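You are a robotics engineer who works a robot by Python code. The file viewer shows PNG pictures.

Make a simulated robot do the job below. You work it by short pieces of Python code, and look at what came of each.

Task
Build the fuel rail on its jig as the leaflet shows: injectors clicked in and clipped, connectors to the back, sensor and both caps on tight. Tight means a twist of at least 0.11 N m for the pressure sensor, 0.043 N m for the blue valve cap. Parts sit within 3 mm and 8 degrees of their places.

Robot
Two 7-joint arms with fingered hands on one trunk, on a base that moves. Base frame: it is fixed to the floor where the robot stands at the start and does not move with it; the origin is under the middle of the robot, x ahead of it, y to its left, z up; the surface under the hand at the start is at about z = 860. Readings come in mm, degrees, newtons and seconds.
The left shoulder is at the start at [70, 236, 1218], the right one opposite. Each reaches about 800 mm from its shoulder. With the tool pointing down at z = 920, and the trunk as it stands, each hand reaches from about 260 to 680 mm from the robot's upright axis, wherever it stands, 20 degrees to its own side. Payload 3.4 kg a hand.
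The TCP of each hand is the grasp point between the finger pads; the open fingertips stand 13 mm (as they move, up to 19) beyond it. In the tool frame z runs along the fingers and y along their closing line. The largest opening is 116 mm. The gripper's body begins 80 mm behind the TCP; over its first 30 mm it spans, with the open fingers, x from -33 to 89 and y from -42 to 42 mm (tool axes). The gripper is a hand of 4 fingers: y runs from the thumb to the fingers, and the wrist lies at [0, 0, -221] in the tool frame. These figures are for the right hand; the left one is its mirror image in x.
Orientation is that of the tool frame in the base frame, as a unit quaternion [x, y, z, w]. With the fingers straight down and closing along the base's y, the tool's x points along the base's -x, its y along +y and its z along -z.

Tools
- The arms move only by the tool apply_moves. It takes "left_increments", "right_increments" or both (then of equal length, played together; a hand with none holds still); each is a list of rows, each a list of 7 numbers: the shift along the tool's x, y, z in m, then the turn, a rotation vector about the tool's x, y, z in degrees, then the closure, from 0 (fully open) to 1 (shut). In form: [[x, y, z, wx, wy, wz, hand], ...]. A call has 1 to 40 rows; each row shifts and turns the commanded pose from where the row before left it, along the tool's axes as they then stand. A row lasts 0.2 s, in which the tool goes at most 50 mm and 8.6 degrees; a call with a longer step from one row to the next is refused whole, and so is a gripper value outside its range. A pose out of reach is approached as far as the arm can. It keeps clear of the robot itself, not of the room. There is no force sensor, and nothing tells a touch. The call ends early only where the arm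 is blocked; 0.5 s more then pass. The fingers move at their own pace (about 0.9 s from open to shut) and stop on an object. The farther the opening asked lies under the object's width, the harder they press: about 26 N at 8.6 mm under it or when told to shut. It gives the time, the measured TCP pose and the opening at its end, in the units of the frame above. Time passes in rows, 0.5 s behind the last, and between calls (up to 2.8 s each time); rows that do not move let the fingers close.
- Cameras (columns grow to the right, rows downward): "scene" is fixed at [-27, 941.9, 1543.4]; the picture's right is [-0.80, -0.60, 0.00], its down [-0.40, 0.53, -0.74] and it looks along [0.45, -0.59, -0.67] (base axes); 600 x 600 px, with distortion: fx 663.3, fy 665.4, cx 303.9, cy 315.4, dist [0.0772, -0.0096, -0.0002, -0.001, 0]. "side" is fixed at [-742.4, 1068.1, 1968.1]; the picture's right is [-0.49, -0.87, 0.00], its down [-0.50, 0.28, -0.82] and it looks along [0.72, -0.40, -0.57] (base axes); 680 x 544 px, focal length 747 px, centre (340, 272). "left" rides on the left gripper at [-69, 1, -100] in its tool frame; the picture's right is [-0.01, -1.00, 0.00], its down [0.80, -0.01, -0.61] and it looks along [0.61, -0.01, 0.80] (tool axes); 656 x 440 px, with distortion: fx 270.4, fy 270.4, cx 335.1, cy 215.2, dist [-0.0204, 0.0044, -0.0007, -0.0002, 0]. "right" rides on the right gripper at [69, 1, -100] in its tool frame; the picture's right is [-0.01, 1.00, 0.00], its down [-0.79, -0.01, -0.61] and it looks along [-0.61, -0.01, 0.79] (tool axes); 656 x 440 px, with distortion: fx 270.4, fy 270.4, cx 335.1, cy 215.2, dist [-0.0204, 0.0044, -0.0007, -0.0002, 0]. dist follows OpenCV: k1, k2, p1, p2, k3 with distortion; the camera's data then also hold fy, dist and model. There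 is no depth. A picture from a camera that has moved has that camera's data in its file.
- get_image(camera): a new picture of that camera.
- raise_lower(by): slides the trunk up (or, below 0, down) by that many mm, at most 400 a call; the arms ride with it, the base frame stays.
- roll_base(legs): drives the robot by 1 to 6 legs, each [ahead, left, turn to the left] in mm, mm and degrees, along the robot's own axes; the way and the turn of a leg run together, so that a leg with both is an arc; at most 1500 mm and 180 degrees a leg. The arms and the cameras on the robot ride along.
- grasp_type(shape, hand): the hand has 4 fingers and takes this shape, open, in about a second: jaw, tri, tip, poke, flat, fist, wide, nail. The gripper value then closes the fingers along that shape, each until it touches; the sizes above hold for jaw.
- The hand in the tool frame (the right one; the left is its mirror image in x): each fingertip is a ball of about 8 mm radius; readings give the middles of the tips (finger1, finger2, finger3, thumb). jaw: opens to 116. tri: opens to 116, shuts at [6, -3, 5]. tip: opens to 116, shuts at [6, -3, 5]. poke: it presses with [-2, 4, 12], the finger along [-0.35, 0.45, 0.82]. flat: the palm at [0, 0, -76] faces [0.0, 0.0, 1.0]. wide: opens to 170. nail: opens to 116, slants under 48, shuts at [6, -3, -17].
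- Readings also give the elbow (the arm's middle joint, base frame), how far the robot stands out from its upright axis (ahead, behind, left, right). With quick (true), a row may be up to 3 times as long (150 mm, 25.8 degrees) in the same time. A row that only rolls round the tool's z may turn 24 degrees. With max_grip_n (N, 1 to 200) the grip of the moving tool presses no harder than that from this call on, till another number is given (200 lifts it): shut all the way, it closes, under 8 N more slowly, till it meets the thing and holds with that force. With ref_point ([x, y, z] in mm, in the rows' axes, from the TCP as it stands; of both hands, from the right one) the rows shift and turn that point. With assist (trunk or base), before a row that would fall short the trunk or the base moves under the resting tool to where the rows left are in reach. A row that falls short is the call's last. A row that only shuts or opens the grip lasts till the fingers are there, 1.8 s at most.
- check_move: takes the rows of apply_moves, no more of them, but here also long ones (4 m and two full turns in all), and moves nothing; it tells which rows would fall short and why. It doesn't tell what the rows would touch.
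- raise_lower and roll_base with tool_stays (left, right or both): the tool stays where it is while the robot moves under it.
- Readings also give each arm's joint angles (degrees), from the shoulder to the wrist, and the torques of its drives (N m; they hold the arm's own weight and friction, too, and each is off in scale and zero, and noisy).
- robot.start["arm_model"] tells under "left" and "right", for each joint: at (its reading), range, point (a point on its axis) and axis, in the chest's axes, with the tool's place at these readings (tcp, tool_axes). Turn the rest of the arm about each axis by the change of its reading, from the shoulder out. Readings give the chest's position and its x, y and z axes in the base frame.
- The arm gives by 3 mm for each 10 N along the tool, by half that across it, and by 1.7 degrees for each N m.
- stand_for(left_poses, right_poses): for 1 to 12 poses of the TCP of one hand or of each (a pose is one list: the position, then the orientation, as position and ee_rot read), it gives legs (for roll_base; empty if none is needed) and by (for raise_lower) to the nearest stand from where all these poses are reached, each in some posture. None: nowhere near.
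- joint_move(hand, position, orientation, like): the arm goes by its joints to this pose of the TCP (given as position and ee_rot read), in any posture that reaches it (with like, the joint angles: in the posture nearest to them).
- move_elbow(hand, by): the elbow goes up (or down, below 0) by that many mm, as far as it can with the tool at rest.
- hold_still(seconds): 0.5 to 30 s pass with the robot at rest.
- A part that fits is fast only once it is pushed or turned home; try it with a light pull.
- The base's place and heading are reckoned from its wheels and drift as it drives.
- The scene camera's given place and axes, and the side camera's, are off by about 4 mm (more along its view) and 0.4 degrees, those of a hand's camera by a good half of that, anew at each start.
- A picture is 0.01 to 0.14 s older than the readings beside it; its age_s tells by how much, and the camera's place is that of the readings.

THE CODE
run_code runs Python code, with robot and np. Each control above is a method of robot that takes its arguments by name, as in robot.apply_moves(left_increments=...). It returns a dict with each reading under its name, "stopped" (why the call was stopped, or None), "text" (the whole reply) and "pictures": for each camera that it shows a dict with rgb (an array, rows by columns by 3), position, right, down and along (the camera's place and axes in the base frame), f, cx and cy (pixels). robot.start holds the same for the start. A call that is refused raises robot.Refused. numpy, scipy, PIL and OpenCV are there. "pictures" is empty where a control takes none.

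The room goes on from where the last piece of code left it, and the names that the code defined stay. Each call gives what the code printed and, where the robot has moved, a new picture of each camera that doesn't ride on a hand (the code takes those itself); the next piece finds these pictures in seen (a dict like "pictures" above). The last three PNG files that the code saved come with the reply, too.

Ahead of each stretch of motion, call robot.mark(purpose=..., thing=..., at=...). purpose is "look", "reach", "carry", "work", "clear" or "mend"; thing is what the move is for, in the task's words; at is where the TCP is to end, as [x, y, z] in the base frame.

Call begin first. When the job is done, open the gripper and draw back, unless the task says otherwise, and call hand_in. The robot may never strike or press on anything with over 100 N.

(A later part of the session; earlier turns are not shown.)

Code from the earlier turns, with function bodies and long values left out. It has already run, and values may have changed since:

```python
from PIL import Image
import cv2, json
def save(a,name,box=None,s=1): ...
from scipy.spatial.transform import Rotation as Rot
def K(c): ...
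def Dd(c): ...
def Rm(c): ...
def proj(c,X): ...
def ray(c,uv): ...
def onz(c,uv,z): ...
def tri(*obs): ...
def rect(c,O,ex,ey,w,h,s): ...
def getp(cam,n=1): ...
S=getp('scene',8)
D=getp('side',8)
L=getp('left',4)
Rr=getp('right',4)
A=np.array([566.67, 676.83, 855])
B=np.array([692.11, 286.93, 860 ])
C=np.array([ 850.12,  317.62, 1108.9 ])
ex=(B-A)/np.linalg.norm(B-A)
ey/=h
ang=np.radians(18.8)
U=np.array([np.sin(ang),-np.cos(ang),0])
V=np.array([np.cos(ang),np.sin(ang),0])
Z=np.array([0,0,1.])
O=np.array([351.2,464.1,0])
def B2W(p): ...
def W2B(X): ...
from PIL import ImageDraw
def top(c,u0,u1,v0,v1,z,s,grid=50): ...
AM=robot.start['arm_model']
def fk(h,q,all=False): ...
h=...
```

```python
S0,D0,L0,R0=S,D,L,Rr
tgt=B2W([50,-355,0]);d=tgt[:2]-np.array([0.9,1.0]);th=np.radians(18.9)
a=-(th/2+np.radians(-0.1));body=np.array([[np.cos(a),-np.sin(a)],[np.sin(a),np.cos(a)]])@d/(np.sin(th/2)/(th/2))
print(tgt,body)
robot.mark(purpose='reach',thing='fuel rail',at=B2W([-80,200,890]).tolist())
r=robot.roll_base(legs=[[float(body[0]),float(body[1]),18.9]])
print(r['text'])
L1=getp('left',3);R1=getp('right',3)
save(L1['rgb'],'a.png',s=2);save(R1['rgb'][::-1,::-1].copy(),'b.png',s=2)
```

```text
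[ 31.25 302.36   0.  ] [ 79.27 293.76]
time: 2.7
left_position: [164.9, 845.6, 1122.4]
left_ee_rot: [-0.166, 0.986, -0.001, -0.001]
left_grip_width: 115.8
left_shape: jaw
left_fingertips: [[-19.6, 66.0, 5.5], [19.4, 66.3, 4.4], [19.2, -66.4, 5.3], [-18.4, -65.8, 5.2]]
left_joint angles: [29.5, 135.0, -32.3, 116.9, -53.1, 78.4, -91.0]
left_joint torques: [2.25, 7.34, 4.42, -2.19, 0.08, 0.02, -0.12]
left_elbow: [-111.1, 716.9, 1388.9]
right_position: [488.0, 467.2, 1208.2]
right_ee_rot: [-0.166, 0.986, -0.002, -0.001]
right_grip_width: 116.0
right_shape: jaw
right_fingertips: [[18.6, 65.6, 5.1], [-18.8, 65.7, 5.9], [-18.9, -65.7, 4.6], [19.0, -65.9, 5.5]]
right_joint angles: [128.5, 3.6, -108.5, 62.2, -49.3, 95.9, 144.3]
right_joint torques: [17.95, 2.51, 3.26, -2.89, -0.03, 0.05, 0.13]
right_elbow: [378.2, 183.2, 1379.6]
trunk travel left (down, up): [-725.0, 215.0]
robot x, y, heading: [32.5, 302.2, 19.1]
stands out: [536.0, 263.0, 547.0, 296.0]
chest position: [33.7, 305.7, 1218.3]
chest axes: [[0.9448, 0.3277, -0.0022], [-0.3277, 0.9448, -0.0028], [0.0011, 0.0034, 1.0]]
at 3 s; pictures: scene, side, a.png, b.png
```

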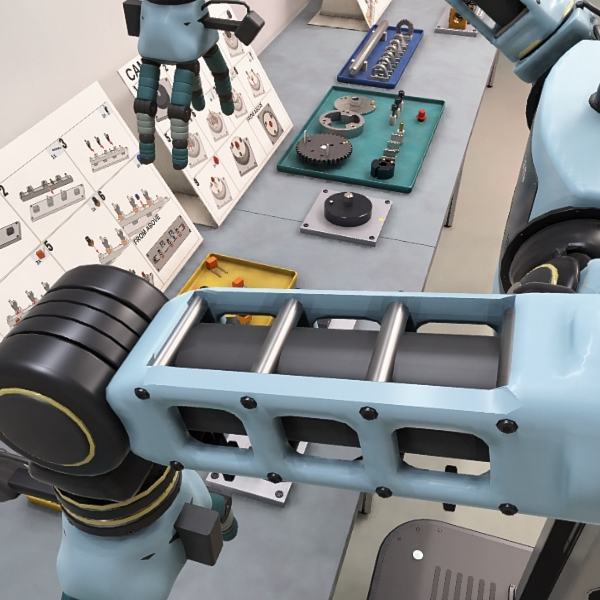

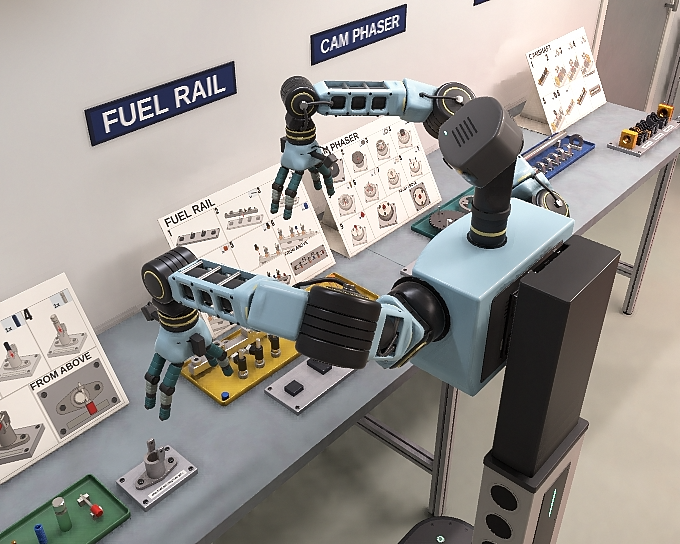

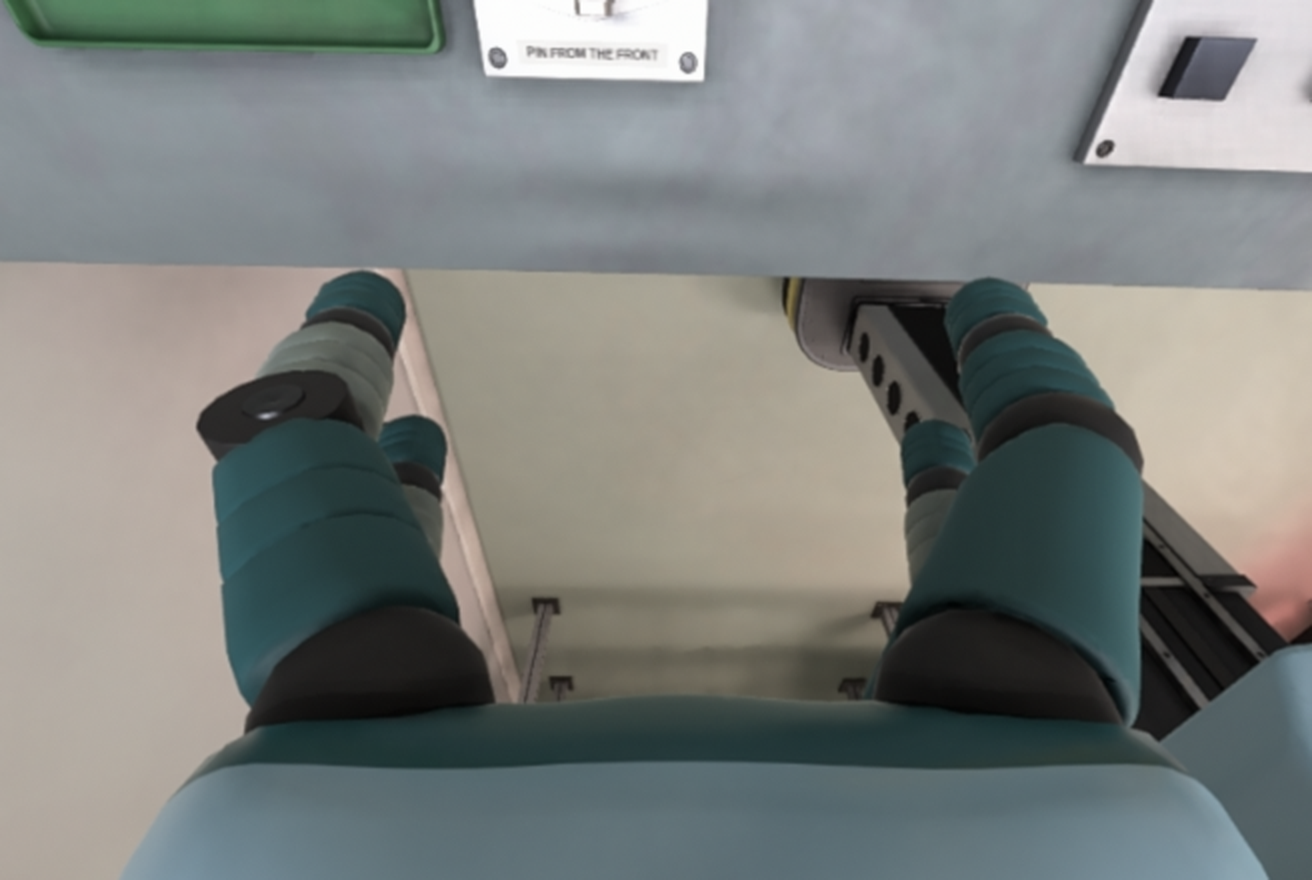

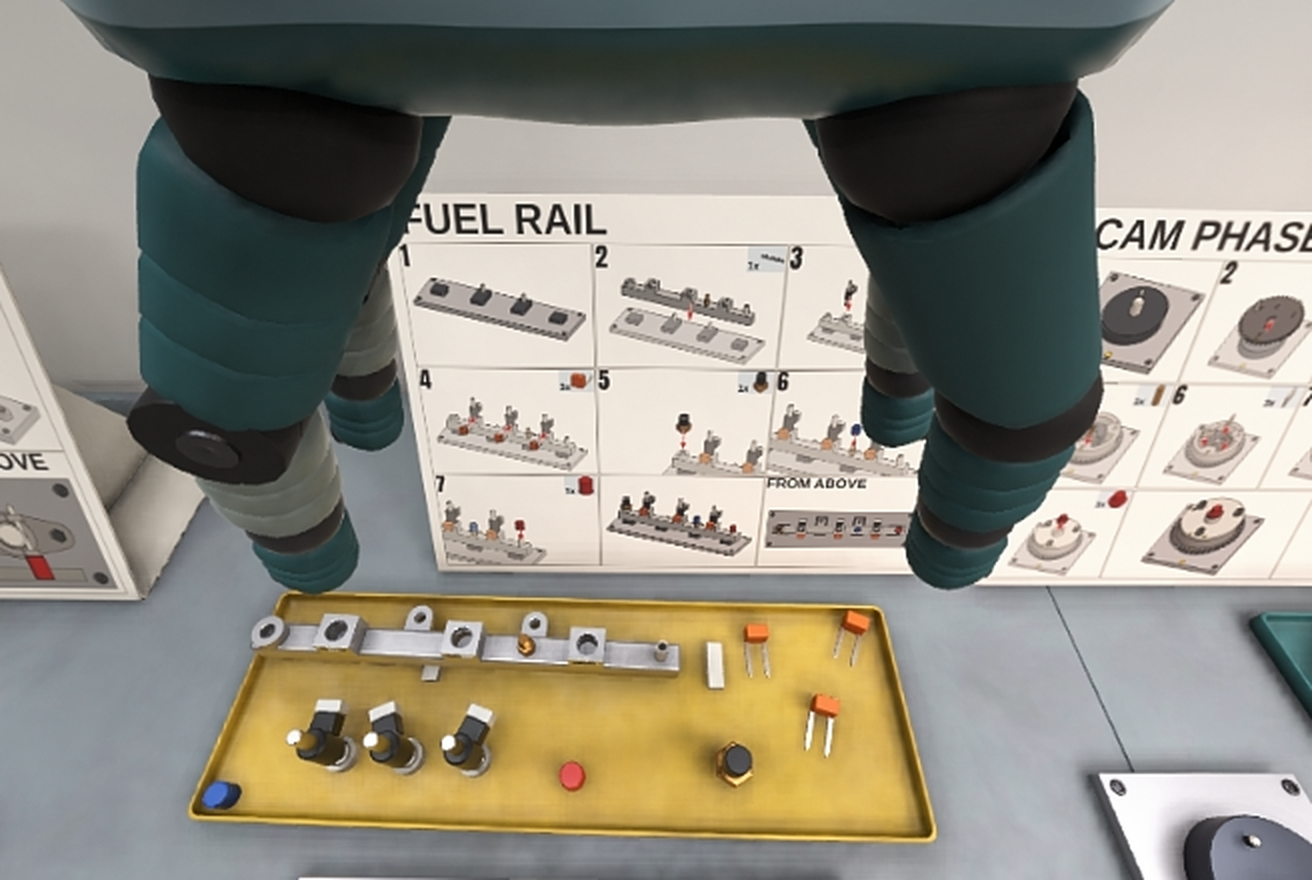

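```python
def zoom(c,box,s,name=None,step=10,marks=None,flip=False):
    x0,y0,x1,y1=[int(round(b)) for b in box]
    gx,gy=np.meshgrid((np.arange(int((x1-x0)*s))+.5)/s+x0,(np.arange(int((y1-y0)*s))+.5)/s+y0)
    a=cv2.remap(c['rgb'],gx.astype(np.float32),gy.astype(np.float32),cv2.INTER_LANCZOS4)
    if flip: a=a[::-1,::-1].copy()
    im=Image.fromarray(a);d=ImageDraw.Draw(im)
    def T(x,y):
        X=(x-x0)*s;Y=(y-y0)*s
        return (im.width-X,im.height-Y) if flip else (X,Y)
    for x in range(-(-x0//step)*step,x1,step):
        X=T(x,y0)[0];d.line([(X,0),(X,7)],fill=(255,0,255));d.text((X+2,7),str(x),fill=(255,0,255))
    for y in range(-(-y0//step)*step,y1,step):
        Y=T(x0,y)[1];d.line([(0,Y),(7,Y)],fill=(255,0,255));d.text((9,Y-5),str(y),fill=(255,0,255))
    if marks is not None:
        for m in marks:
            m=np.asarray(m)
            if m.ndim==1:
                X,Y=T(*m);d.line([(X-4,Y),(X+4,Y)],fill=(0,255,0));d.line([(X,Y-4),(X,Y+4)],fill=(0,255,0))
            else: d.line([T(*p) for p in m],fill=(0,255,0))
    if name: im.save(name)
    return im
def fl(x,y): return (655-(x-.5)/2,439-(y-.5)/2)
def sb(x,y): return (20+(x+.5)/6-.5,340+(y+.5)/6-.5)
def sc(x,y): return (130+(x+.5)/6.5-.5,240+(y+.5)/6.5-.5)
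for nm,a,b in [('port',sb(258,783),fl(268,630)),('cup1',sb(421,536),fl(337,630)),('cup2',sb(667,229),fl(461,636)),('cup3',sc(235,616),fl(587,642)),('inlet',sc(353,460),fl(662,649)),('earL',sb(477,455),fl(421,617)),('earR',sb(703,170),fl(536,622)),
  ('blue',sb(741,1059),fl(217,795)),('red',sb(1188,158),fl(571,776)),('inj1',sb(760,530),fl(294,738)),('inj2',sb(877,354),fl(371,741)),('inj3',sb(987,189),fl(448,743)),('sens',sc(733,412),fl(738,760))]:
    X,e=tri((S0,a),(R1,b));print(nm,W2B(X),e)
zoom(R1,(300,40,540,150),6,'a.png',flip=True)
```

```text
port [-234.44  196.36  907.28] [array([-0.5, -0.2]), array([-0. , -0.4])]
cup1 [-178.95  194.67  914.16] [array([-0.2, -0.1]), array([-0. , -0.2])]
cup2 [-88.49 192.31 910.1 ] [array([0.1, 0. ]), array([0. , 0.1])]
cup3 [  3.52 190.43 904.28] [array([0.4, 0.1]), array([0.1, 0.4])]
inlet [ 58.32 187.54 903.16] [array([1.7, 0.3]), array([0.5, 1.7])]
earL [-134.13  217.7   878.42] [array([-0., -0.]), array([-0., -0.])]
earR [-41.63 216.12 873.56] [array([0.4, 0.1]), array([0.1, 0.3])]
blue [-243.93   94.6   878.02] [array([0.1, 0. ]), array([0. , 0.1])]
red [ -5.56 108.89 876.81] [array([1.5, 0.1]), array([0.5, 1.7])]
inj1 [-171.59  120.52  935.76] [array([0., 0.]), array([0., 0.])]
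inj2 [-124.08  119.94  934.42] [array([0.5, 0.1]), array([0.1, 0.6])]
inj3 [-76.21 119.19 934.21] [array([0.6, 0.1]), array([0.1, 0.7])]
sens [107.04 116.28 897.54] [array([ 1.8, -0. ]), array([1. , 2.1])]
at 3 s; pictures: a.png
```

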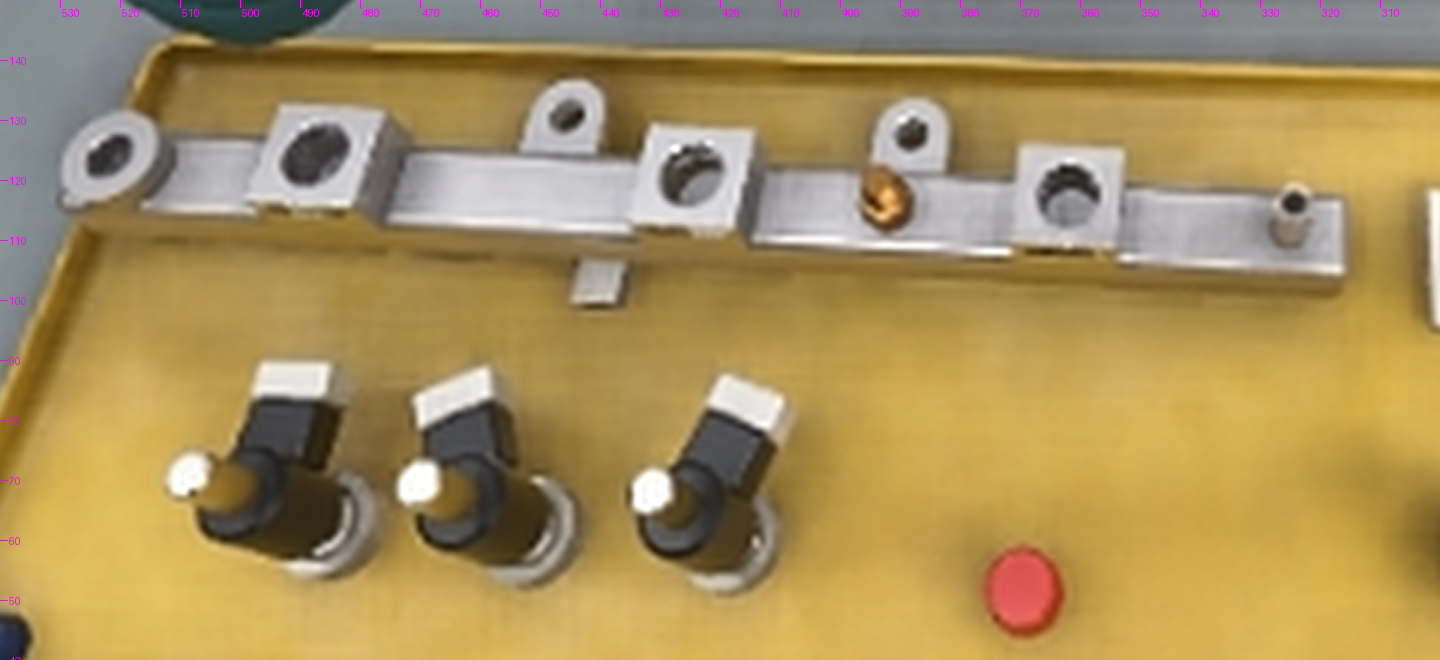

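```python
RB=np.array([U,V,Z]).T   # bench -> world
def Rtool(h,phi,tu=0,tv=0):
    c=np.array([np.cos(np.radians(phi)),np.sin(np.radians(phi)),0])
    x=c if h=='right' else -c; z=np.array([0,0,-1.]); y=np.cross(z,x)
    return Rot.from_rotvec(np.radians([tu,tv,0])).as_matrix()@np.array([x,y,z]).T
def topose(h,r,near=0):
    p=W2B(r[h+'_position']);R=RB.T@Rot.from_quat(r[h+'_ee_rot']).as_matrix()
    z=R[:,2];ax=np.cross([0,0,-1.],z);s=np.linalg.norm(ax)
    rv=ax/s*np.arctan2(s,-z[2]) if s>1e-9 else np.zeros(3)
    x=Rot.from_rotvec(-rv).as_matrix()@R[:,0];c=x if h=='right' else -x
    phi=np.degrees(np.arctan2(c[1],c[0]));phi+=360*np.round((near-phi)/360)
    return np.r_[p,phi,np.degrees(rv[:2])]
LAST=r
CMD={'left':np.r_[topose('left',r,90),0],'right':np.r_[topose('right',r,270),0]}
print(CMD)
def sample(h,wps,v=45,w=8.0,sm=1.5,n=None):
    pts=[CMD[h].copy()];ts=[0]
    for wp in wps:
        q=pts[-1].copy();vv=v;ww=w;mn=0
        for k,val in wp.items():
            if k=='p': q[:3]=val
            elif k=='d': q[:3]+=val
            elif k=='z': q[2]=val
            elif k=='phi': q[3]=val
            elif k=='dphi': q[3]+=val
            elif k=='t': q[4:6]=val
            elif k=='c': q[6]=val
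            elif k=='o': q[6]=1-val/116
            elif k=='v': vv=val
            elif k=='w': ww=val
            elif k=='n': mn=val
            else: raise KeyError(k)
        dl=q-pts[-1]
        ts.append(ts[-1]+max(np.linalg.norm(dl[:3])/vv,np.linalg.norm(dl[3:6])/ww,mn,1e-3));pts.append(q)
    pts=np.array(pts);ts=np.array(ts);T=ts[-1]+sm
    N=int(np.ceil(T-1e-6)) if n is None else n
    out=[]
    for i in range(1,N+1):
        tt=T*i/N-np.linspace(0,sm,15)
        out.append([np.interp(tt,ts,pts[:,k]).mean() for k in range(7)])
    return np.array(out)
def torows(h,seq):
    rows=[];a=CMD[h]
    for b in seq:
        Ra=Rtool(h,*a[3:6]);Rb=Rtool(h,*b[3:6])
        rows.append([float(x) for x in np.r_[Ra.T@(b[:3]-a[:3])/1000,np.degrees(Rot.from_matrix(Ra.T@Rb).as_rotvec()),np.clip(b[6],0,1)]]);a=b
    return rows
LOG=[]
def report(r,hs=('left','right')):
    for h in hs:
        m=topose(h,r,CMD[h][3])
        print(h,'meas',m,'m-cmd',m-CMD[h][:6],'open',r[h+'_grip_width'],'\n   q',r[h+'_joint angles'],'tq',r[h+'_joint torques'])
    print('t',r['time'],'stopped',r['stopped'],'chest',r['chest position'])
def go(left=None,right=None,check=False,grip=None,quiet=False,**kw):
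    global LAST
    W={h:x for h,x in (('left',left),('right',right)) if x}
    n=max(len(sample(h,x,**kw)) for h,x in W.items())
    seq={h:sample(h,x,n=n,**kw) for h,x in W.items()}
    args={h+'_increments':torows(h,s) for h,s in seq.items()}
    if check:
        rr=robot.check_move(**args);print(n,'rows;',rr['text']);return rr
    if grip is not None: args['max_grip_n']=grip
    r=robot.apply_moves(**args);LAST=r
    for h in W: CMD[h]=seq[h][-1].copy()
    LOG.append(({h:CMD[h].copy() for h in CMD},{k:v for k,v in r.items() if k!='pictures'}))
    if not quiet or r['stopped']: report(r,W.keys())
    if r['stopped']: print(r['text'])
    return r
def mark(purpose,thing,p): robot.mark(purpose=purpose,thing=thing,at=[float(x) for x in B2W(p)])
PIC={'S0':S0,'D0':D0,'L0':L0,'R0':R0,'L1':L1,'R1':R1}
def shot(name,cam=None,n=3):
    cam=cam or {'L':'left','R':'right','S':'scene','D':'side'}[name[0]]
    c=getp(cam,n);c['cam']=cam
    if cam in CMD: c['cmd']=CMD[cam].copy();c['meas']=topose(cam,LAST,CMD[cam][3]);c['tips']=LAST[cam+'_fingertips']
    PIC[name]=c;return c
lw=[dict(p=[-225,80,1020],phi=140,o=90)];rw=[dict(p=[215,140,1070],phi=345)]
go(left=lw+[dict(p=[-88,192,960],phi=178),dict(z=885)],right=rw,check=True)
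mark('reach','fuel rail',[-88,192,885])
go(left=lw,right=rw)
save(shot('L2')['rgb'],'a.png',s=2);save(shot('R2')['rgb'],'b.png',s=2)
```

```text
{'left': array([-421.18,  -53.42, 1122.4 ,   90.31,   -0.13,   -0.09,    0.  ]), 'right': array([  41.15,  130.5 , 1208.2 ,  270.31,   -0.15,   -0.21,    0.  ])}
15 rows; left hand would fall short: row 12, 13, 14, 15 (row 12: joint 1, 2 at its end (1 is at the shoulder); short by 40.0 mm and 7.0 degrees; another posture of the arm reaches the last pose; with assist the robot looks for a place from which the rows are in reach)
left fingertips at the last pose, as now bent (base frame): [[435.0, 606.0, 881.0], [446.0, 569.0, 881.0], [572.0, 608.0, 881.0], [561.0, 644.0, 881.0]]
right fingertips at the last pose, as now bent (base frame): [[488.0, 280.0, 1067.0], [485.0, 317.0, 1067.0], [617.0, 326.0, 1066.0], [619.0, 288.0, 1066.0]]
left meas [-221.76   81.83 1020.8   139.85    0.      0.  ] m-cmd [ 3.24  1.83  0.8  -0.15  0.13  0.09] open 90.1 
   q [-33.2, 134.7, 24.4, 113.3, -60.2, 62.1, -2.1] tq [9.01, 3.01, 4.06, -1.88, 0.0, -0.01, -0.14]
right meas [ 215.02  141.03 1071.1   345.09   -0.09   -0.31] m-cmd [ 0.02  1.03  1.1   0.09  0.06 -0.1 ] open 116.0 
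   q [116.2, 38.7, -110.7, 94.9, -70.5, 85.0, 67.0] tq [17.71, -0.12, 5.32, -1.4, 0.01, 0.14, 0.14]
t 6.2 stopped None chest [34.9, 301.6, 1218.3]
at 6 s; pictures: scene, side, a.png, b.png
```

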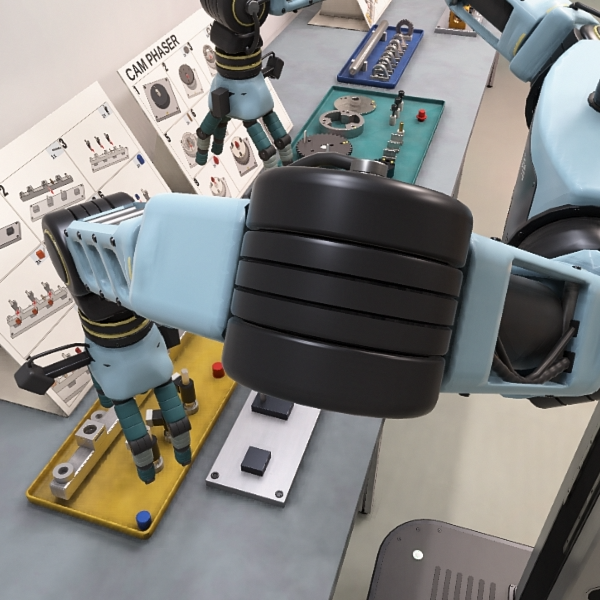

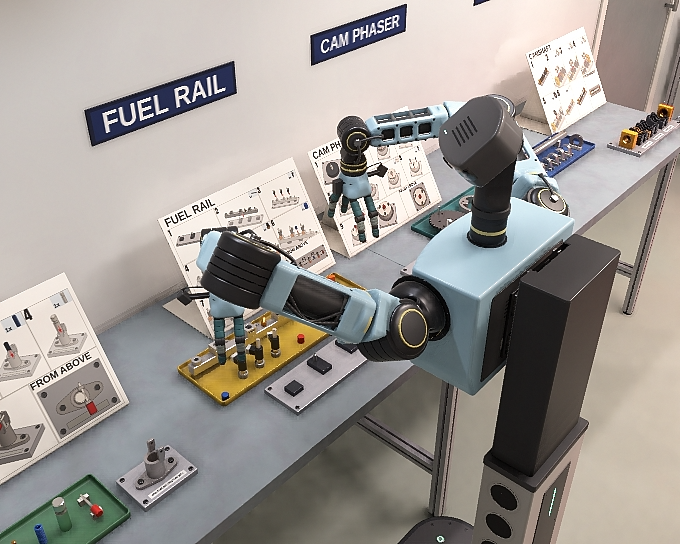

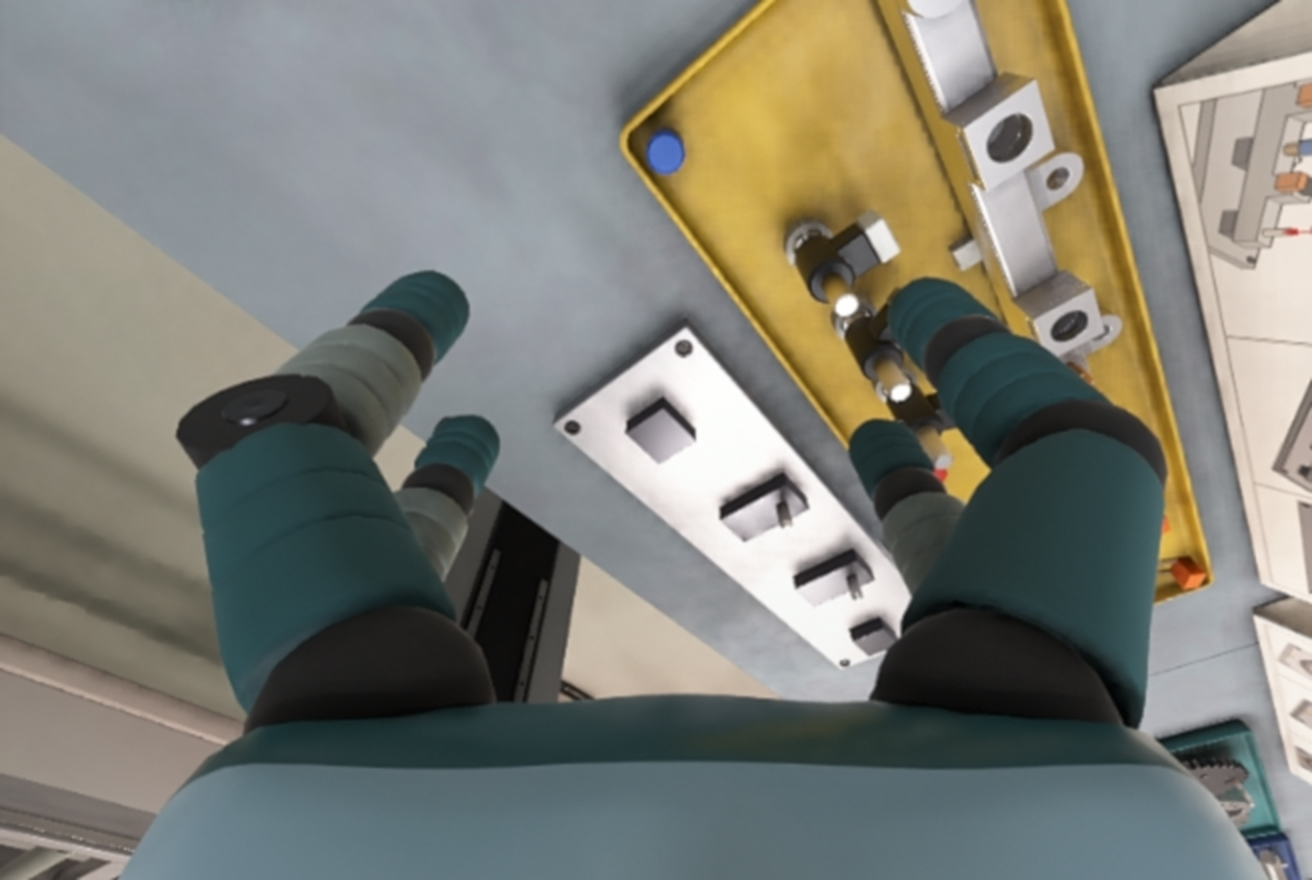

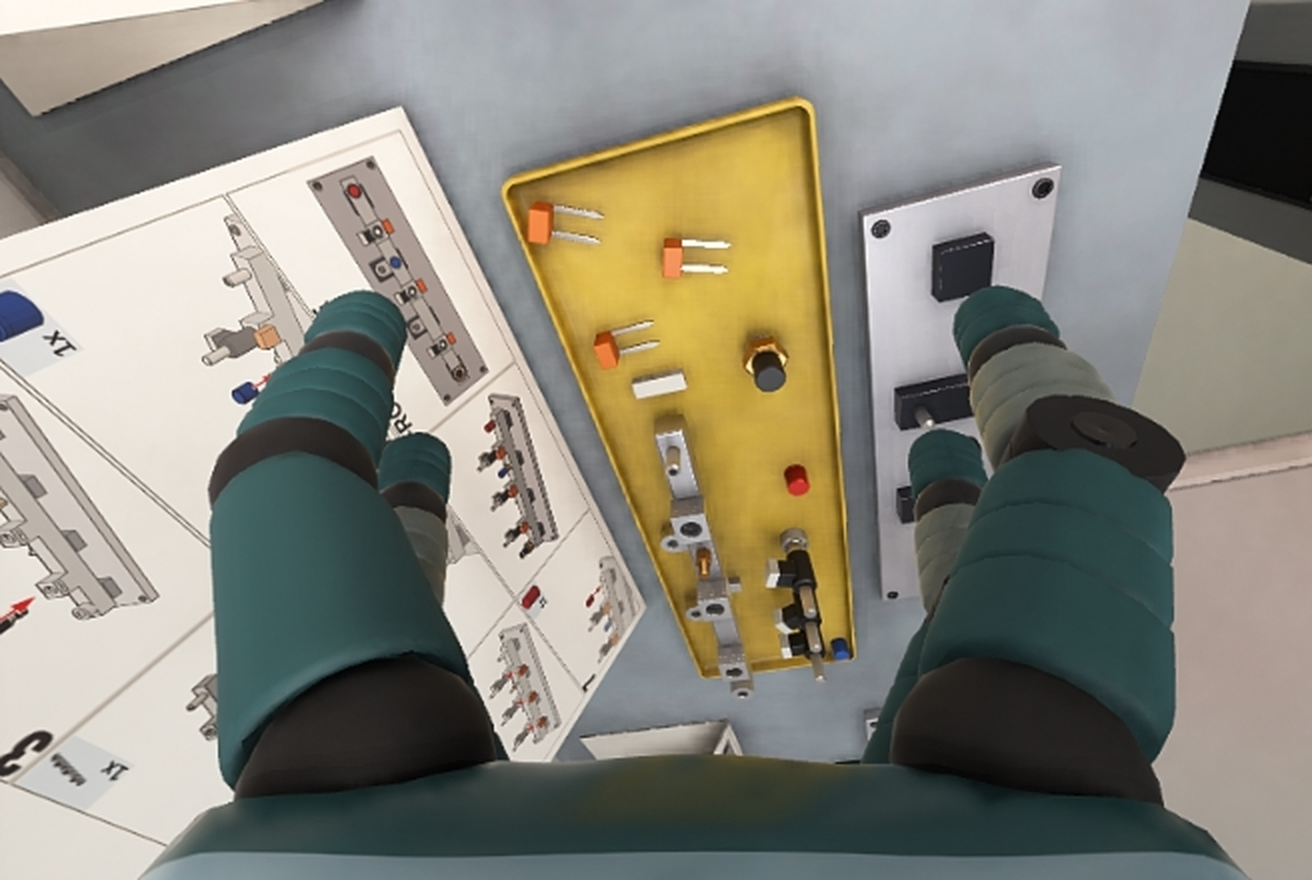

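```python
from scipy.optimize import least_squares
def chest(r=None):
    r=r or LAST
    return np.array(r['chest position']),np.array(r['chest axes']).T
def fkB(h,q):
    c,Rc=chest();p,R,pts,_=fk(h,q,True)
    return W2B(c+Rc@p),RB.T@Rc@R,W2B(c+pts@Rc.T)
def ik(h,pose,q0,wq=0.01,elz=None):
    Rt=Rtool(h,*pose[3:6]);rg=np.array(AM[h]['range'])
    def f(q):
        p,R,pts=fkB(h,q)
        e=np.r_[p-pose[:3],np.degrees(Rot.from_matrix(R@Rt.T).as_rotvec())*3,(q-q0)*wq]
        return e if elz is None else np.r_[e,(pts[3,2]-elz)*0.3]
    s=least_squares(f,np.clip(q0,rg[:,0]+1e-3,rg[:,1]-1e-3),bounds=(rg[:,0],rg[:,1]))
    return s.x,np.abs(s.fun[:6]).max()
qc=np.array(LAST['left_joint angles']);print(fkB('left',qc)[0],fkB('left',qc)[2][3])
hov=np.array([-100,185,1000,178,0,0.])
for elz in [1100,1150,1200,1250,1300]:
    q,e=ik('left',hov,np.array([80,40,-90,70,-70,80,40.]),elz=elz)
    print(elz,q,e,fkB('left',q)[2][3])
    path=np.array([fkB('left',qc+(q-qc)*s)[0] for s in np.linspace(0,1,9)]);print('   ',path.round(0).tolist())
```

```text
[-219.75   78.25 1022.15] [-369.3  -154.65 1372.41]
1100 [  60.33   20.8   -43.6    80.92 -126.46  115.     37.66] 0.6959953933983997 [-262.74  -47.54 1106.49]
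    [[-220.0, 78.0, 1022.0], [-315.0, 92.0, 1050.0], [-383.0, 83.0, 1045.0], [-411.0, 75.0, 1013.0], [-397.0, 80.0, 971.0], [-346.0, 103.0, 939.0], [-271.0, 135.0, 931.0], [-186.0, 165.0, 952.0], [-100.0, 185.0, 999.0]]
1150 [  71.24   28.08  -61.52   80.55 -110.14  105.43   43.22] 0.0017373037446951666 [-290.59  -42.07 1150.04]
    [[-220.0, 78.0, 1022.0], [-315.0, 90.0, 1049.0], [-379.0, 80.0, 1043.0], [-400.0, 72.0, 1011.0], [-378.0, 81.0, 971.0], [-323.0, 105.0, 943.0], [-248.0, 135.0, 938.0], [-170.0, 164.0, 959.0], [-100.0, 185.0, 1000.0]]
1200 [ 84.75  31.97 -81.79  80.54 -95.28  94.52  45.71] 0.0010732277774079253 [-304.83  -39.87 1200.01]
    [[-220.0, 78.0, 1022.0], [-317.0, 88.0, 1048.0], [-376.0, 77.0, 1040.0], [-388.0, 72.0, 1006.0], [-356.0, 84.0, 968.0], [-292.0, 110.0, 945.0], [-216.0, 138.0, 944.0], [-148.0, 162.0, 963.0], [-100.0, 185.0, 1000.0]]
1250 [  98.69   31.57 -102.1    80.54  -81.4    83.77   45.4 ] 0.0006736514284143992 [-303.33  -40.42 1249.99]
    [[-220.0, 78.0, 1022.0], [-319.0, 86.0, 1047.0], [-372.0, 75.0, 1034.0], [-372.0, 74.0, 998.0], [-324.0, 90.0, 962.0], [-249.0, 116.0, 945.0], [-173.0, 138.0, 948.0], [-119.0, 158.0, 965.0], [-100.0, 185.0, 1000.0]]
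1300 [ 112.03   26.77 -122.42   80.54  -65.98   72.79   42.13] 0.000991337755749555 [-285.57  -43.84 1299.97]
    [[-220.0, 78.0, 1022.0], [-319.0, 84.0, 1044.0], [-364.0, 73.0, 1026.0], [-345.0, 77.0, 986.0], [-278.0, 97.0, 955.0], [-189.0, 119.0, 945.0], [-114.0, 132.0, 950.0], [-81.0, 148.0, 963.0], [-100.0, 185.0, 1000.0]]
at 6 s; pictures: none, as the robot has not moved
```

```python
HP=np.array([[19,55,13],[-19,55,13],[19,-55,13],[-19,-55,13],[-89,20,-80],[-89,-20,-80],[33,42,-80],[33,-42,-80]],float)
for hv in [[-110,170,1060],[-110,160,1090],[-140,150,1080],[-100,180,1080]]:
  for elz in [1280,1330]:
    hov=np.r_[hv,178,0,0.]
    q,e=ik('left',hov,np.array([100,30,-100,80,-70,80,40.]),elz=elz)
    out=[]
    for s in np.linspace(0,1,9):
        p,R,_=fkB('left',qc+(q-qc)*s);W=p+HP@R.T
        out.append((int(p[0]),int(p[1]),int(W[:,2].min()),int(np.degrees(np.arccos(-R[2,2])))))
    print(hv,elz,q.round(0),round(e,2),'\n   ',out)
# postures needed later
for nm,ps in [('rail',[-88,192,885,178,0,0]),('jig',[0,0,900,180,0,0]),('inj1',[-172,120,910,270,0,0]),('cup1',[-90,0,950,270,0,0]),('cup3',[90,0,950,270,0,0]),('blue',[-244,95,872,225,0,0]),('valve',[45,0,930,300,0,0])]:
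    for elz in [1200,1260]:
        q,e=ik('left',np.array(ps,float),np.array([100,30,-100,80,-70,80,60.]),elz=elz);print(nm,elz,q.round(0),round(e,2))
```

```text
code10:10: RuntimeWarning: invalid value encountered in arccos
  out.append((int(p[0]),int(p[1]),int(W[:,2].min()),int(np.degrees(np.arccos(-R[2,2])))))
Traceback (most recent call last):
  File "code10", line 10, in <module>
    out.append((int(p[0]),int(p[1]),int(W[:,2].min()),int(np.degrees(np.arccos(-R[2,2])))))
                                                      ~~~^^^^^^^^^^^^^^^^^^^^^^^^^^^^^^^^
ValueError: cannot convert float NaN to integer
at 6 s; pictures: none, as the robot has not moved
```

```python
for hv in [[-110,170,1060],[-110,160,1090],[-140,150,1080],[-100,180,1080]]:
  for elz in [1280,1330]:
    hov=np.r_[hv,178,0,0.]
    q,e=ik('left',hov,np.array([100,30,-100,80,-70,80,40.]),elz=elz)
    out=[]
    for s in np.linspace(0,1,9):
        p,R,_=fkB('left',qc+(q-qc)*s);W=p+HP@R.T
        out.append((int(p[0]),int(p[1]),int(W[:,2].min()),int(np.degrees(np.arccos(np.clip(-R[2,2],-1,1))))))
    print(hv,elz,q.round(0),round(e,2),'\n   ',out)
for nm,ps in [('rail',[-88,192,885,178,0,0]),('jig',[0,0,900,180,0,0]),('inj1',[-172,120,910,270,0,0]),('cup1',[-90,0,950,270,0,0]),('cup3',[90,0,950,270,0,0]),('blue',[-244,95,872,225,0,0]),('valve',[45,0,930,300,0,0])]:
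    for elz in [1200,1260]:
        q,e=ik('left',np.array(ps,float),np.array([100,30,-100,80,-70,80,60.]),elz=elz);print(nm,elz,q.round(0),round(e,2))
```

```text
[-110, 170, 1060] 1280 [ 106.   35. -102.   85.  -77.   89.   46.] 0.0 
    [(-219, 78, 1009, 0), (-315, 84, 1033, 6), (-365, 72, 1022, 13), (-363, 72, 994, 21), (-316, 89, 972, 28), (-245, 113, 962, 32), (-173, 134, 972, 28), (-124, 149, 999, 17), (-109, 170, 1046, 0)]
[-110, 170, 1060] 1330 [ 120.   30. -122.   85.  -62.   78.   42.] 0.0 
    [(-219, 78, 1009, 0), (-316, 82, 1029, 7), (-357, 71, 1013, 17), (-338, 76, 983, 28), (-273, 97, 967, 37), (-189, 117, 962, 40), (-119, 129, 973, 35), (-89, 141, 995, 20), (-109, 170, 1046, 0)]
[-110, 160, 1090] 1280 [106.  36. -95.  86. -78.  95.  48.] 0.0 
    [(-219, 78, 1009, 0), (-312, 83, 1036, 6), (-362, 72, 1031, 12), (-362, 70, 1007, 20), (-320, 86, 989, 27), (-253, 110, 984, 30), (-183, 130, 997, 27), (-132, 145, 1027, 17), (-109, 160, 1076, 0)]
[-110, 160, 1090] 1330 [ 120.   33. -116.   86.  -64.   84.   44.] 0.0 
    [(-219, 78, 1009, 0), (-314, 81, 1033, 7), (-356, 71, 1022, 16), (-342, 74, 997, 26), (-283, 94, 984, 35), (-204, 116, 984, 38), (-134, 128, 999, 33), (-99, 139, 1025, 20), (-109, 160, 1076, 0)]
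[-140, 150, 1080] 1280 [107.  42. -98.  91. -77.  93.  46.] 0.0 
    [(-219, 78, 1009, 0), (-311, 81, 1036, 5), (-360, 68, 1032, 11), (-363, 64, 1009, 18), (-325, 77, 991, 25), (-263, 99, 986, 28), (-200, 118, 995, 26), (-155, 133, 1021, 16), (-139, 150, 1066, 0)]
[-140, 150, 1080] 1330 [ 122.   38. -119.   91.  -65.   82.   42.] 0.0 
    [(-219, 78, 1009, 0), (-313, 79, 1033, 6), (-356, 67, 1023, 15), (-343, 68, 998, 25), (-287, 86, 984, 33), (-214, 105, 984, 36), (-150, 118, 996, 31), (-122, 129, 1019, 19), (-139, 150, 1066, 0)]
[-100, 180, 1080] 1280 [105.  32. -97.  80. -77.  93.  45.] 0.0 
    [(-219, 78, 1009, 0), (-316, 86, 1035, 6), (-369, 75, 1026, 13), (-368, 76, 998, 21), (-322, 95, 976, 29), (-250, 122, 967, 32), (-175, 144, 980, 29), (-121, 161, 1012, 18), (-100, 180, 1066, 0)]
[-100, 180, 1080] 1330 [ 119.   28. -118.   80.  -62.   82.   41.] 0.0 
    [(-219, 78, 1009, 0), (-317, 83, 1031, 7), (-361, 74, 1016, 17), (-344, 79, 986, 28), (-279, 102, 970, 37), (-194, 125, 966, 40), (-122, 139, 981, 35), (-87, 153, 1009, 21), (-99, 179, 1066, 0)]
rail 1200 [  88.   26. -108.   72.  -86.   72.   44.] 0.0
rail 1260 [ 103.   17. -135.   72.  -62.   57.   40.] 0.0
jig 1200 [  88.   29. -106.  117. -100.   76.   89.] 0.0
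jig 1260 [ 102.   23. -120.  117.  -91.   63.   90.] 0.0
inj1 1200 [  86.   51. -100.  100.  -95.   77.  140.] 0.0
inj1 1260 [ 106.   45. -126.  100.  -82.   64.  139.] 0.0
cup1 1200 [ 85.  51. -95. 128. -98.  85. 167.] 0.0
cup1 1260 [ 105.   48. -115.  128.  -90.   73.  168.] 0.01
cup3 1200 [ 87.  12. -95. 100. -90.  84. 172.] 16.38
cup3 1260 [ 107.    7. -114.  101.  -72.   66.  172.] 12.46
blue 1200 [  86.   62. -107.  103.  -97.   70.   87.] 0.0
blue 1260 [ 110.   54. -139.  103.  -84.   56.   87.] 0.0
valve 1200 [ 133.  -13. -145.  105.  -24.   37.  172.] 16.98
valve 1260 [ 137.  -16. -146.  107.  -21.   33.  172.] 10.1
at 6 s; pictures: none, as the robot has not moved
```

```python
for hv in [[-110,160,1060],[-110,160,1090]]:
  for elz in [1220,1280]:
    hov=np.r_[hv,178,0,0.]
    q,e=ik('left',hov,np.array([100,30,-100,80,100,-80,-130.]),elz=elz)
    out=[];p0=fkB('left',qc)[0];dv=hov[:3]-p0;dev=0
    for s in np.linspace(0,1,11):
        p,R,_=fkB('left',qc+(q-qc)*s);W=p+HP@R.T
        t=np.clip((p-p0)@dv/(dv@dv),0,1);dev=max(dev,np.linalg.norm(p-p0-t*dv))
        out.append((int(p[0]),int(p[1]),int(W[:,2].min()),int(np.degrees(np.arccos(np.clip(-R[2,2],-1,1))))))
    print(hv,elz,q.round(0),round(e,2),dev,'\n   ',out)
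for dz in [0,100]:
  for h,nm,ps in [('left','rail',[-88,192,885,178,0,0]),('left','cup2',[0,0,950,270,0,0]),('left','cup3',[90,0,950,270,0,0]),('left','cup3h',[90,0,1000,270,0,0]),('right','clip1',[-90,-25,920,270,0,0]),('right','clip2',[0,-25,920,270,0,0]),('right','clip3',[90,-25,920,270,0,0])]:
    for elz in [1080,1130,1180]:
        p=np.array(ps,float);p[2]-=dz
        q,e=ik(h,p,np.array([70,30,-80,100,-100,90,150.]),elz=elz-dz*.5);print(dz,h,nm,elz,q.round(0),round(e,2))
rr=go(right=[dict(p=[90,-25,1000],phi=270),dict(z=920),dict(p=[0,-25,920]),dict(p=[-90,-25,920])],check=True)
```

```text
[-110, 160, 1060] 1220 [  89.   36.  -77.   88.   89. -102. -131.] 0.0 343.1847580361119 
    [(-219, 78, 1009, 0), (-215, 132, 1035, 28), (-245, 191, 1094, 55), (-314, 234, 1153, 77), (-394, 257, 1169, 88), (-443, 273, 1126, 85), (-432, 290, 1075, 72), (-360, 297, 1018, 55), (-258, 278, 993, 36), (-165, 228, 1005, 18), (-109, 160, 1046, 0)]
[-110, 160, 1060] 1280 [ 106.   36. -101.   88.  103.  -89. -132.] 0.0 310.6688576489249 
    [(-219, 78, 1009, 0), (-223, 125, 1034, 27), (-254, 180, 1086, 53), (-317, 222, 1136, 75), (-383, 250, 1140, 85), (-410, 276, 1097, 83), (-378, 299, 1055, 71), (-296, 305, 1013, 55), (-202, 279, 995, 37), (-135, 225, 1006, 19), (-109, 160, 1046, 0)]
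[-110, 160, 1090] 1220 [  88.   34.  -71.   86.   87. -108. -131.] 0.0 364.14938248119967 
    [(-219, 78, 1009, 0), (-213, 137, 1039, 29), (-245, 198, 1105, 57), (-319, 239, 1170, 79), (-405, 259, 1187, 91), (-460, 273, 1143, 87), (-450, 289, 1093, 73), (-376, 298, 1037, 55), (-269, 280, 1014, 36), (-170, 230, 1030, 18), (-109, 160, 1076, 0)]
[-110, 160, 1090] 1280 [ 106.   36.  -95.   86.  102.  -95. -132.] 0.0 331.75820201336944 
    [(-219, 78, 1009, 0), (-221, 130, 1038, 28), (-254, 187, 1096, 55), (-323, 228, 1152, 77), (-395, 254, 1159, 87), (-429, 277, 1116, 84), (-400, 300, 1073, 71), (-317, 308, 1033, 55), (-219, 284, 1017, 37), (-143, 229, 1032, 19), (-109, 160, 1076, 0)]
0 left rail 1080 [  55.   20.  -54.   73. -128.   98.   36.] 0.01
0 left rail 1130 [  68.   26.  -77.   73. -109.   87.   42.] 0.0
0 left rail 1180 [ 82.  27. -99.  72. -93.  76.  44.] 0.0
0 left cup2 1080 [  55.   26.  -66.  119. -115.  110.  171.] 0.0
0 left cup2 1130 [  65.   30.  -75.  119. -107.  101.  172.] 4.69
0 left cup2 1180 [ 79.  32. -88. 118. -98.  90. 172.] 8.36
0 left cup3 1080 [  54.    7.  -67.  104. -123.  113.  172.] 2.66
0 left cup3 1130 [  62.    9.  -73.  103. -114.  107.  172.] 10.04
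0 left cup3 1180 [ 79.  13. -88. 101. -97.  91. 172.] 16.59
0 left cup3h 1080 [  60.    7.  -63.  106. -115.  115.  172.] 9.48
0 left cup3h 1130 [  62.    6.  -65.  104. -113.  115.  172.] 11.56
0 left cup3h 1180 [ 77.  11. -77. 102. -98. 102. 172.] 18.59
0 right clip1 1080 [  50.  -14.  -70.   83. -134.  110.  172.] 2.58
0 right clip1 1130 [  56.  -14.  -74.   81. -127.  106.  172.] 8.67
0 right clip1 1180 [ 82. -12. -97.  75. -91.  85. 172.] 19.28
0 right clip2 1080 [  48.    4.  -68.  104. -129.  113.  172.] 5.79
0 right clip2 1130 [  55.    7.  -73.  103. -121.  107.  172.] 13.78
0 right clip2 1180 [ 80.  10. -94.  99. -95.  85. 172.] 23.58
0 right clip3 1080 [  50.   25.  -69.  120. -121.  108.  172.] 4.78
0 right clip3 1130 [  60.   29.  -77.  119. -112.   99.  172.] 11.77
0 right clip3 1180 [  77.   31.  -92.  118. -100.   86.  172.] 16.63
100 left rail 1080 [  42.    9.  -39.   59. -150.   90.   24.] 0.02
100 left rail 1130 [  57.   19.  -72.   59. -119.   79.   36.] 0.01
100 left rail 1180 [  72.   20. -101.   59.  -96.   67.   40.] 0.01
100 left cup2 1080 [  40.   26.  -68.  112. -132.  101.  162.] 0.0
100 left cup2 1130 [  56.   30.  -83.  112. -121.   91.  170.] 0.0
100 left cup2 1180 [  67.   30.  -94.  112. -113.   83.  172.] 3.41
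100 left cup3 1080 [  45.    9.  -73.   98. -134.  102.  167.] 0.0
100 left cup3 1130 [  56.   11.  -83.   98. -123.   94.  172.] 2.81
100 left cup3 1180 [  65.   11.  -92.   96. -112.   86.  172.] 8.98
100 left cup3h 1080 [  44.    6.  -66.  102. -134.  111.  167.] 0.0
100 left cup3h 1130 [  55.   10.  -75.  102. -123.  103.  172.] 2.89
100 left cup3h 1180 [  64.   12.  -82.  100. -113.   96.  172.] 9.74
100 right clip1 1080 [  43.  -12.  -77.   76. -141.   96.  169.] 0.0
100 right clip1 1130 [  52.  -11.  -85.   73. -129.   91.  172.] 3.87
100 right clip1 1180 [  63.  -13.  -96.   69. -111.   82.  172.] 10.58
100 right clip2 1080 [  45.    8.  -80.   97. -134.   97.  172.] 0.53
100 right clip2 1130 [  50.    9.  -84.   95. -128.   93.  172.] 6.37
100 right clip2 1180 [  61.    9.  -93.   93. -116.   85.  172.] 13.61
100 right clip3 1080 [  42.   26.  -76.  112. -133.   96.  169.] 0.0
100 right clip3 1130 [  52.   28.  -86.  112. -125.   89.  172.] 3.43
100 right clip3 1180 [  62.   28.  -95.  110. -117.   81.  172.] 9.21
17 rows; right hand would fall short: row 15, 16, 17 (row 15: the arm would meet the robot's body; short by 9.0 mm and 0.0 degrees; another posture of the arm reaches the last pose; with assist the robot looks for a place from which the rows are in reach)
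right fingertips at the last pose, as now bent (base frame): [[259.0, 595.0, 917.0], [295.0, 607.0, 917.0], [337.0, 482.0, 917.0], [301.0, 470.0, 917.0]]
at 6 s; pictures: scene, side
```

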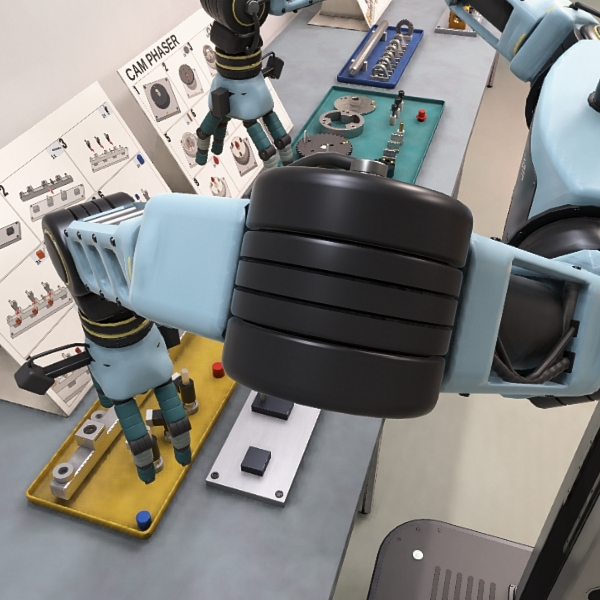

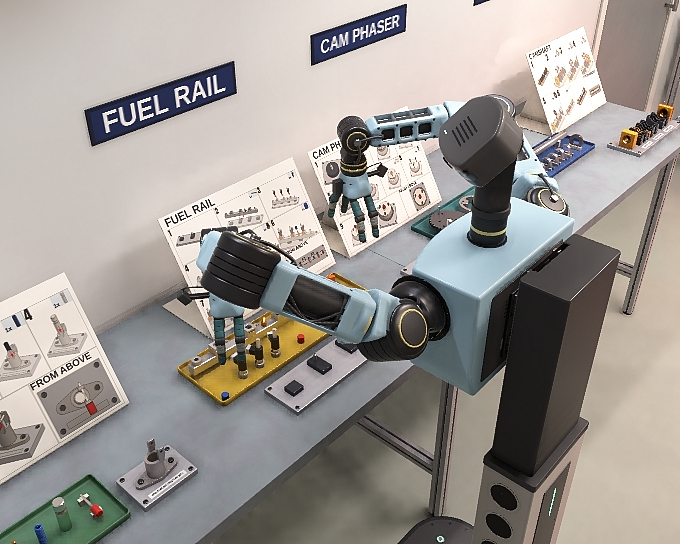

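```python
hov=np.array([-110,165,1078,178,0,0.])
q,e=ik('left',hov,np.array([106,36,-95,86,-78,95,48.]),elz=1280)
quat=Rot.from_matrix(RB@Rtool('left',178)).as_quat()
mark('reach','fuel rail',[-88,192,885])
r=robot.joint_move(hand='left',position=B2W(hov).tolist(),orientation=quat.tolist(),like=q.tolist());LAST=r
CMD['left'][:6]=hov
report(r)
print(r['robot x, y, heading'],r['chest axes'])
save(shot('L3')['rgb'],'a.png',s=2)
go(left=[dict(p=[-88,192,960],o=50),dict(z=885),dict(z=990),dict(p=[0,0,990]),dict(z=900),dict(z=990),dict(p=[-76,120,990],phi=250),dict(z=910),dict(p=[-76,120,1000])],check=True)
```

```text
left meas [-109.28  164.92 1077.    178.03   -0.19   -0.13] m-cmd [ 0.72 -0.08 -1.    0.03 -0.19 -0.13] open 90.1 
   q [103.9, 35.8, -95.2, 85.9, -78.8, 93.7, 47.8] tq [13.37, -1.38, 5.92, -0.43, 0.03, 0.12, -0.18]
right meas [ 215.27  139.89 1069.9   345.09    0.01   -0.26] m-cmd [ 0.27 -0.11 -0.1   0.09  0.16 -0.05] open 116.0 
   q [116.0, 38.9, -110.8, 95.2, -70.8, 84.8, 67.1] tq [17.84, -0.29, 5.34, -1.36, -0.1, 0.1, 0.13]
t 10.1 stopped None chest [35.4, 302.3, 1221.4]
[32.5, 302.2, 19.1] [[0.9448, 0.3275, -0.0033], [-0.3275, 0.9448, -0.0001], [0.0031, 0.0012, 1.0]]
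30 rows; every row is in reach
left fingertips at the last pose, as now bent (base frame): [[420.0, 522.0, 995.0], [458.0, 521.0, 995.0], [461.0, 627.0, 995.0], [423.0, 628.0, 995.0]]
at 10 s; pictures: scene, side, a.png
```

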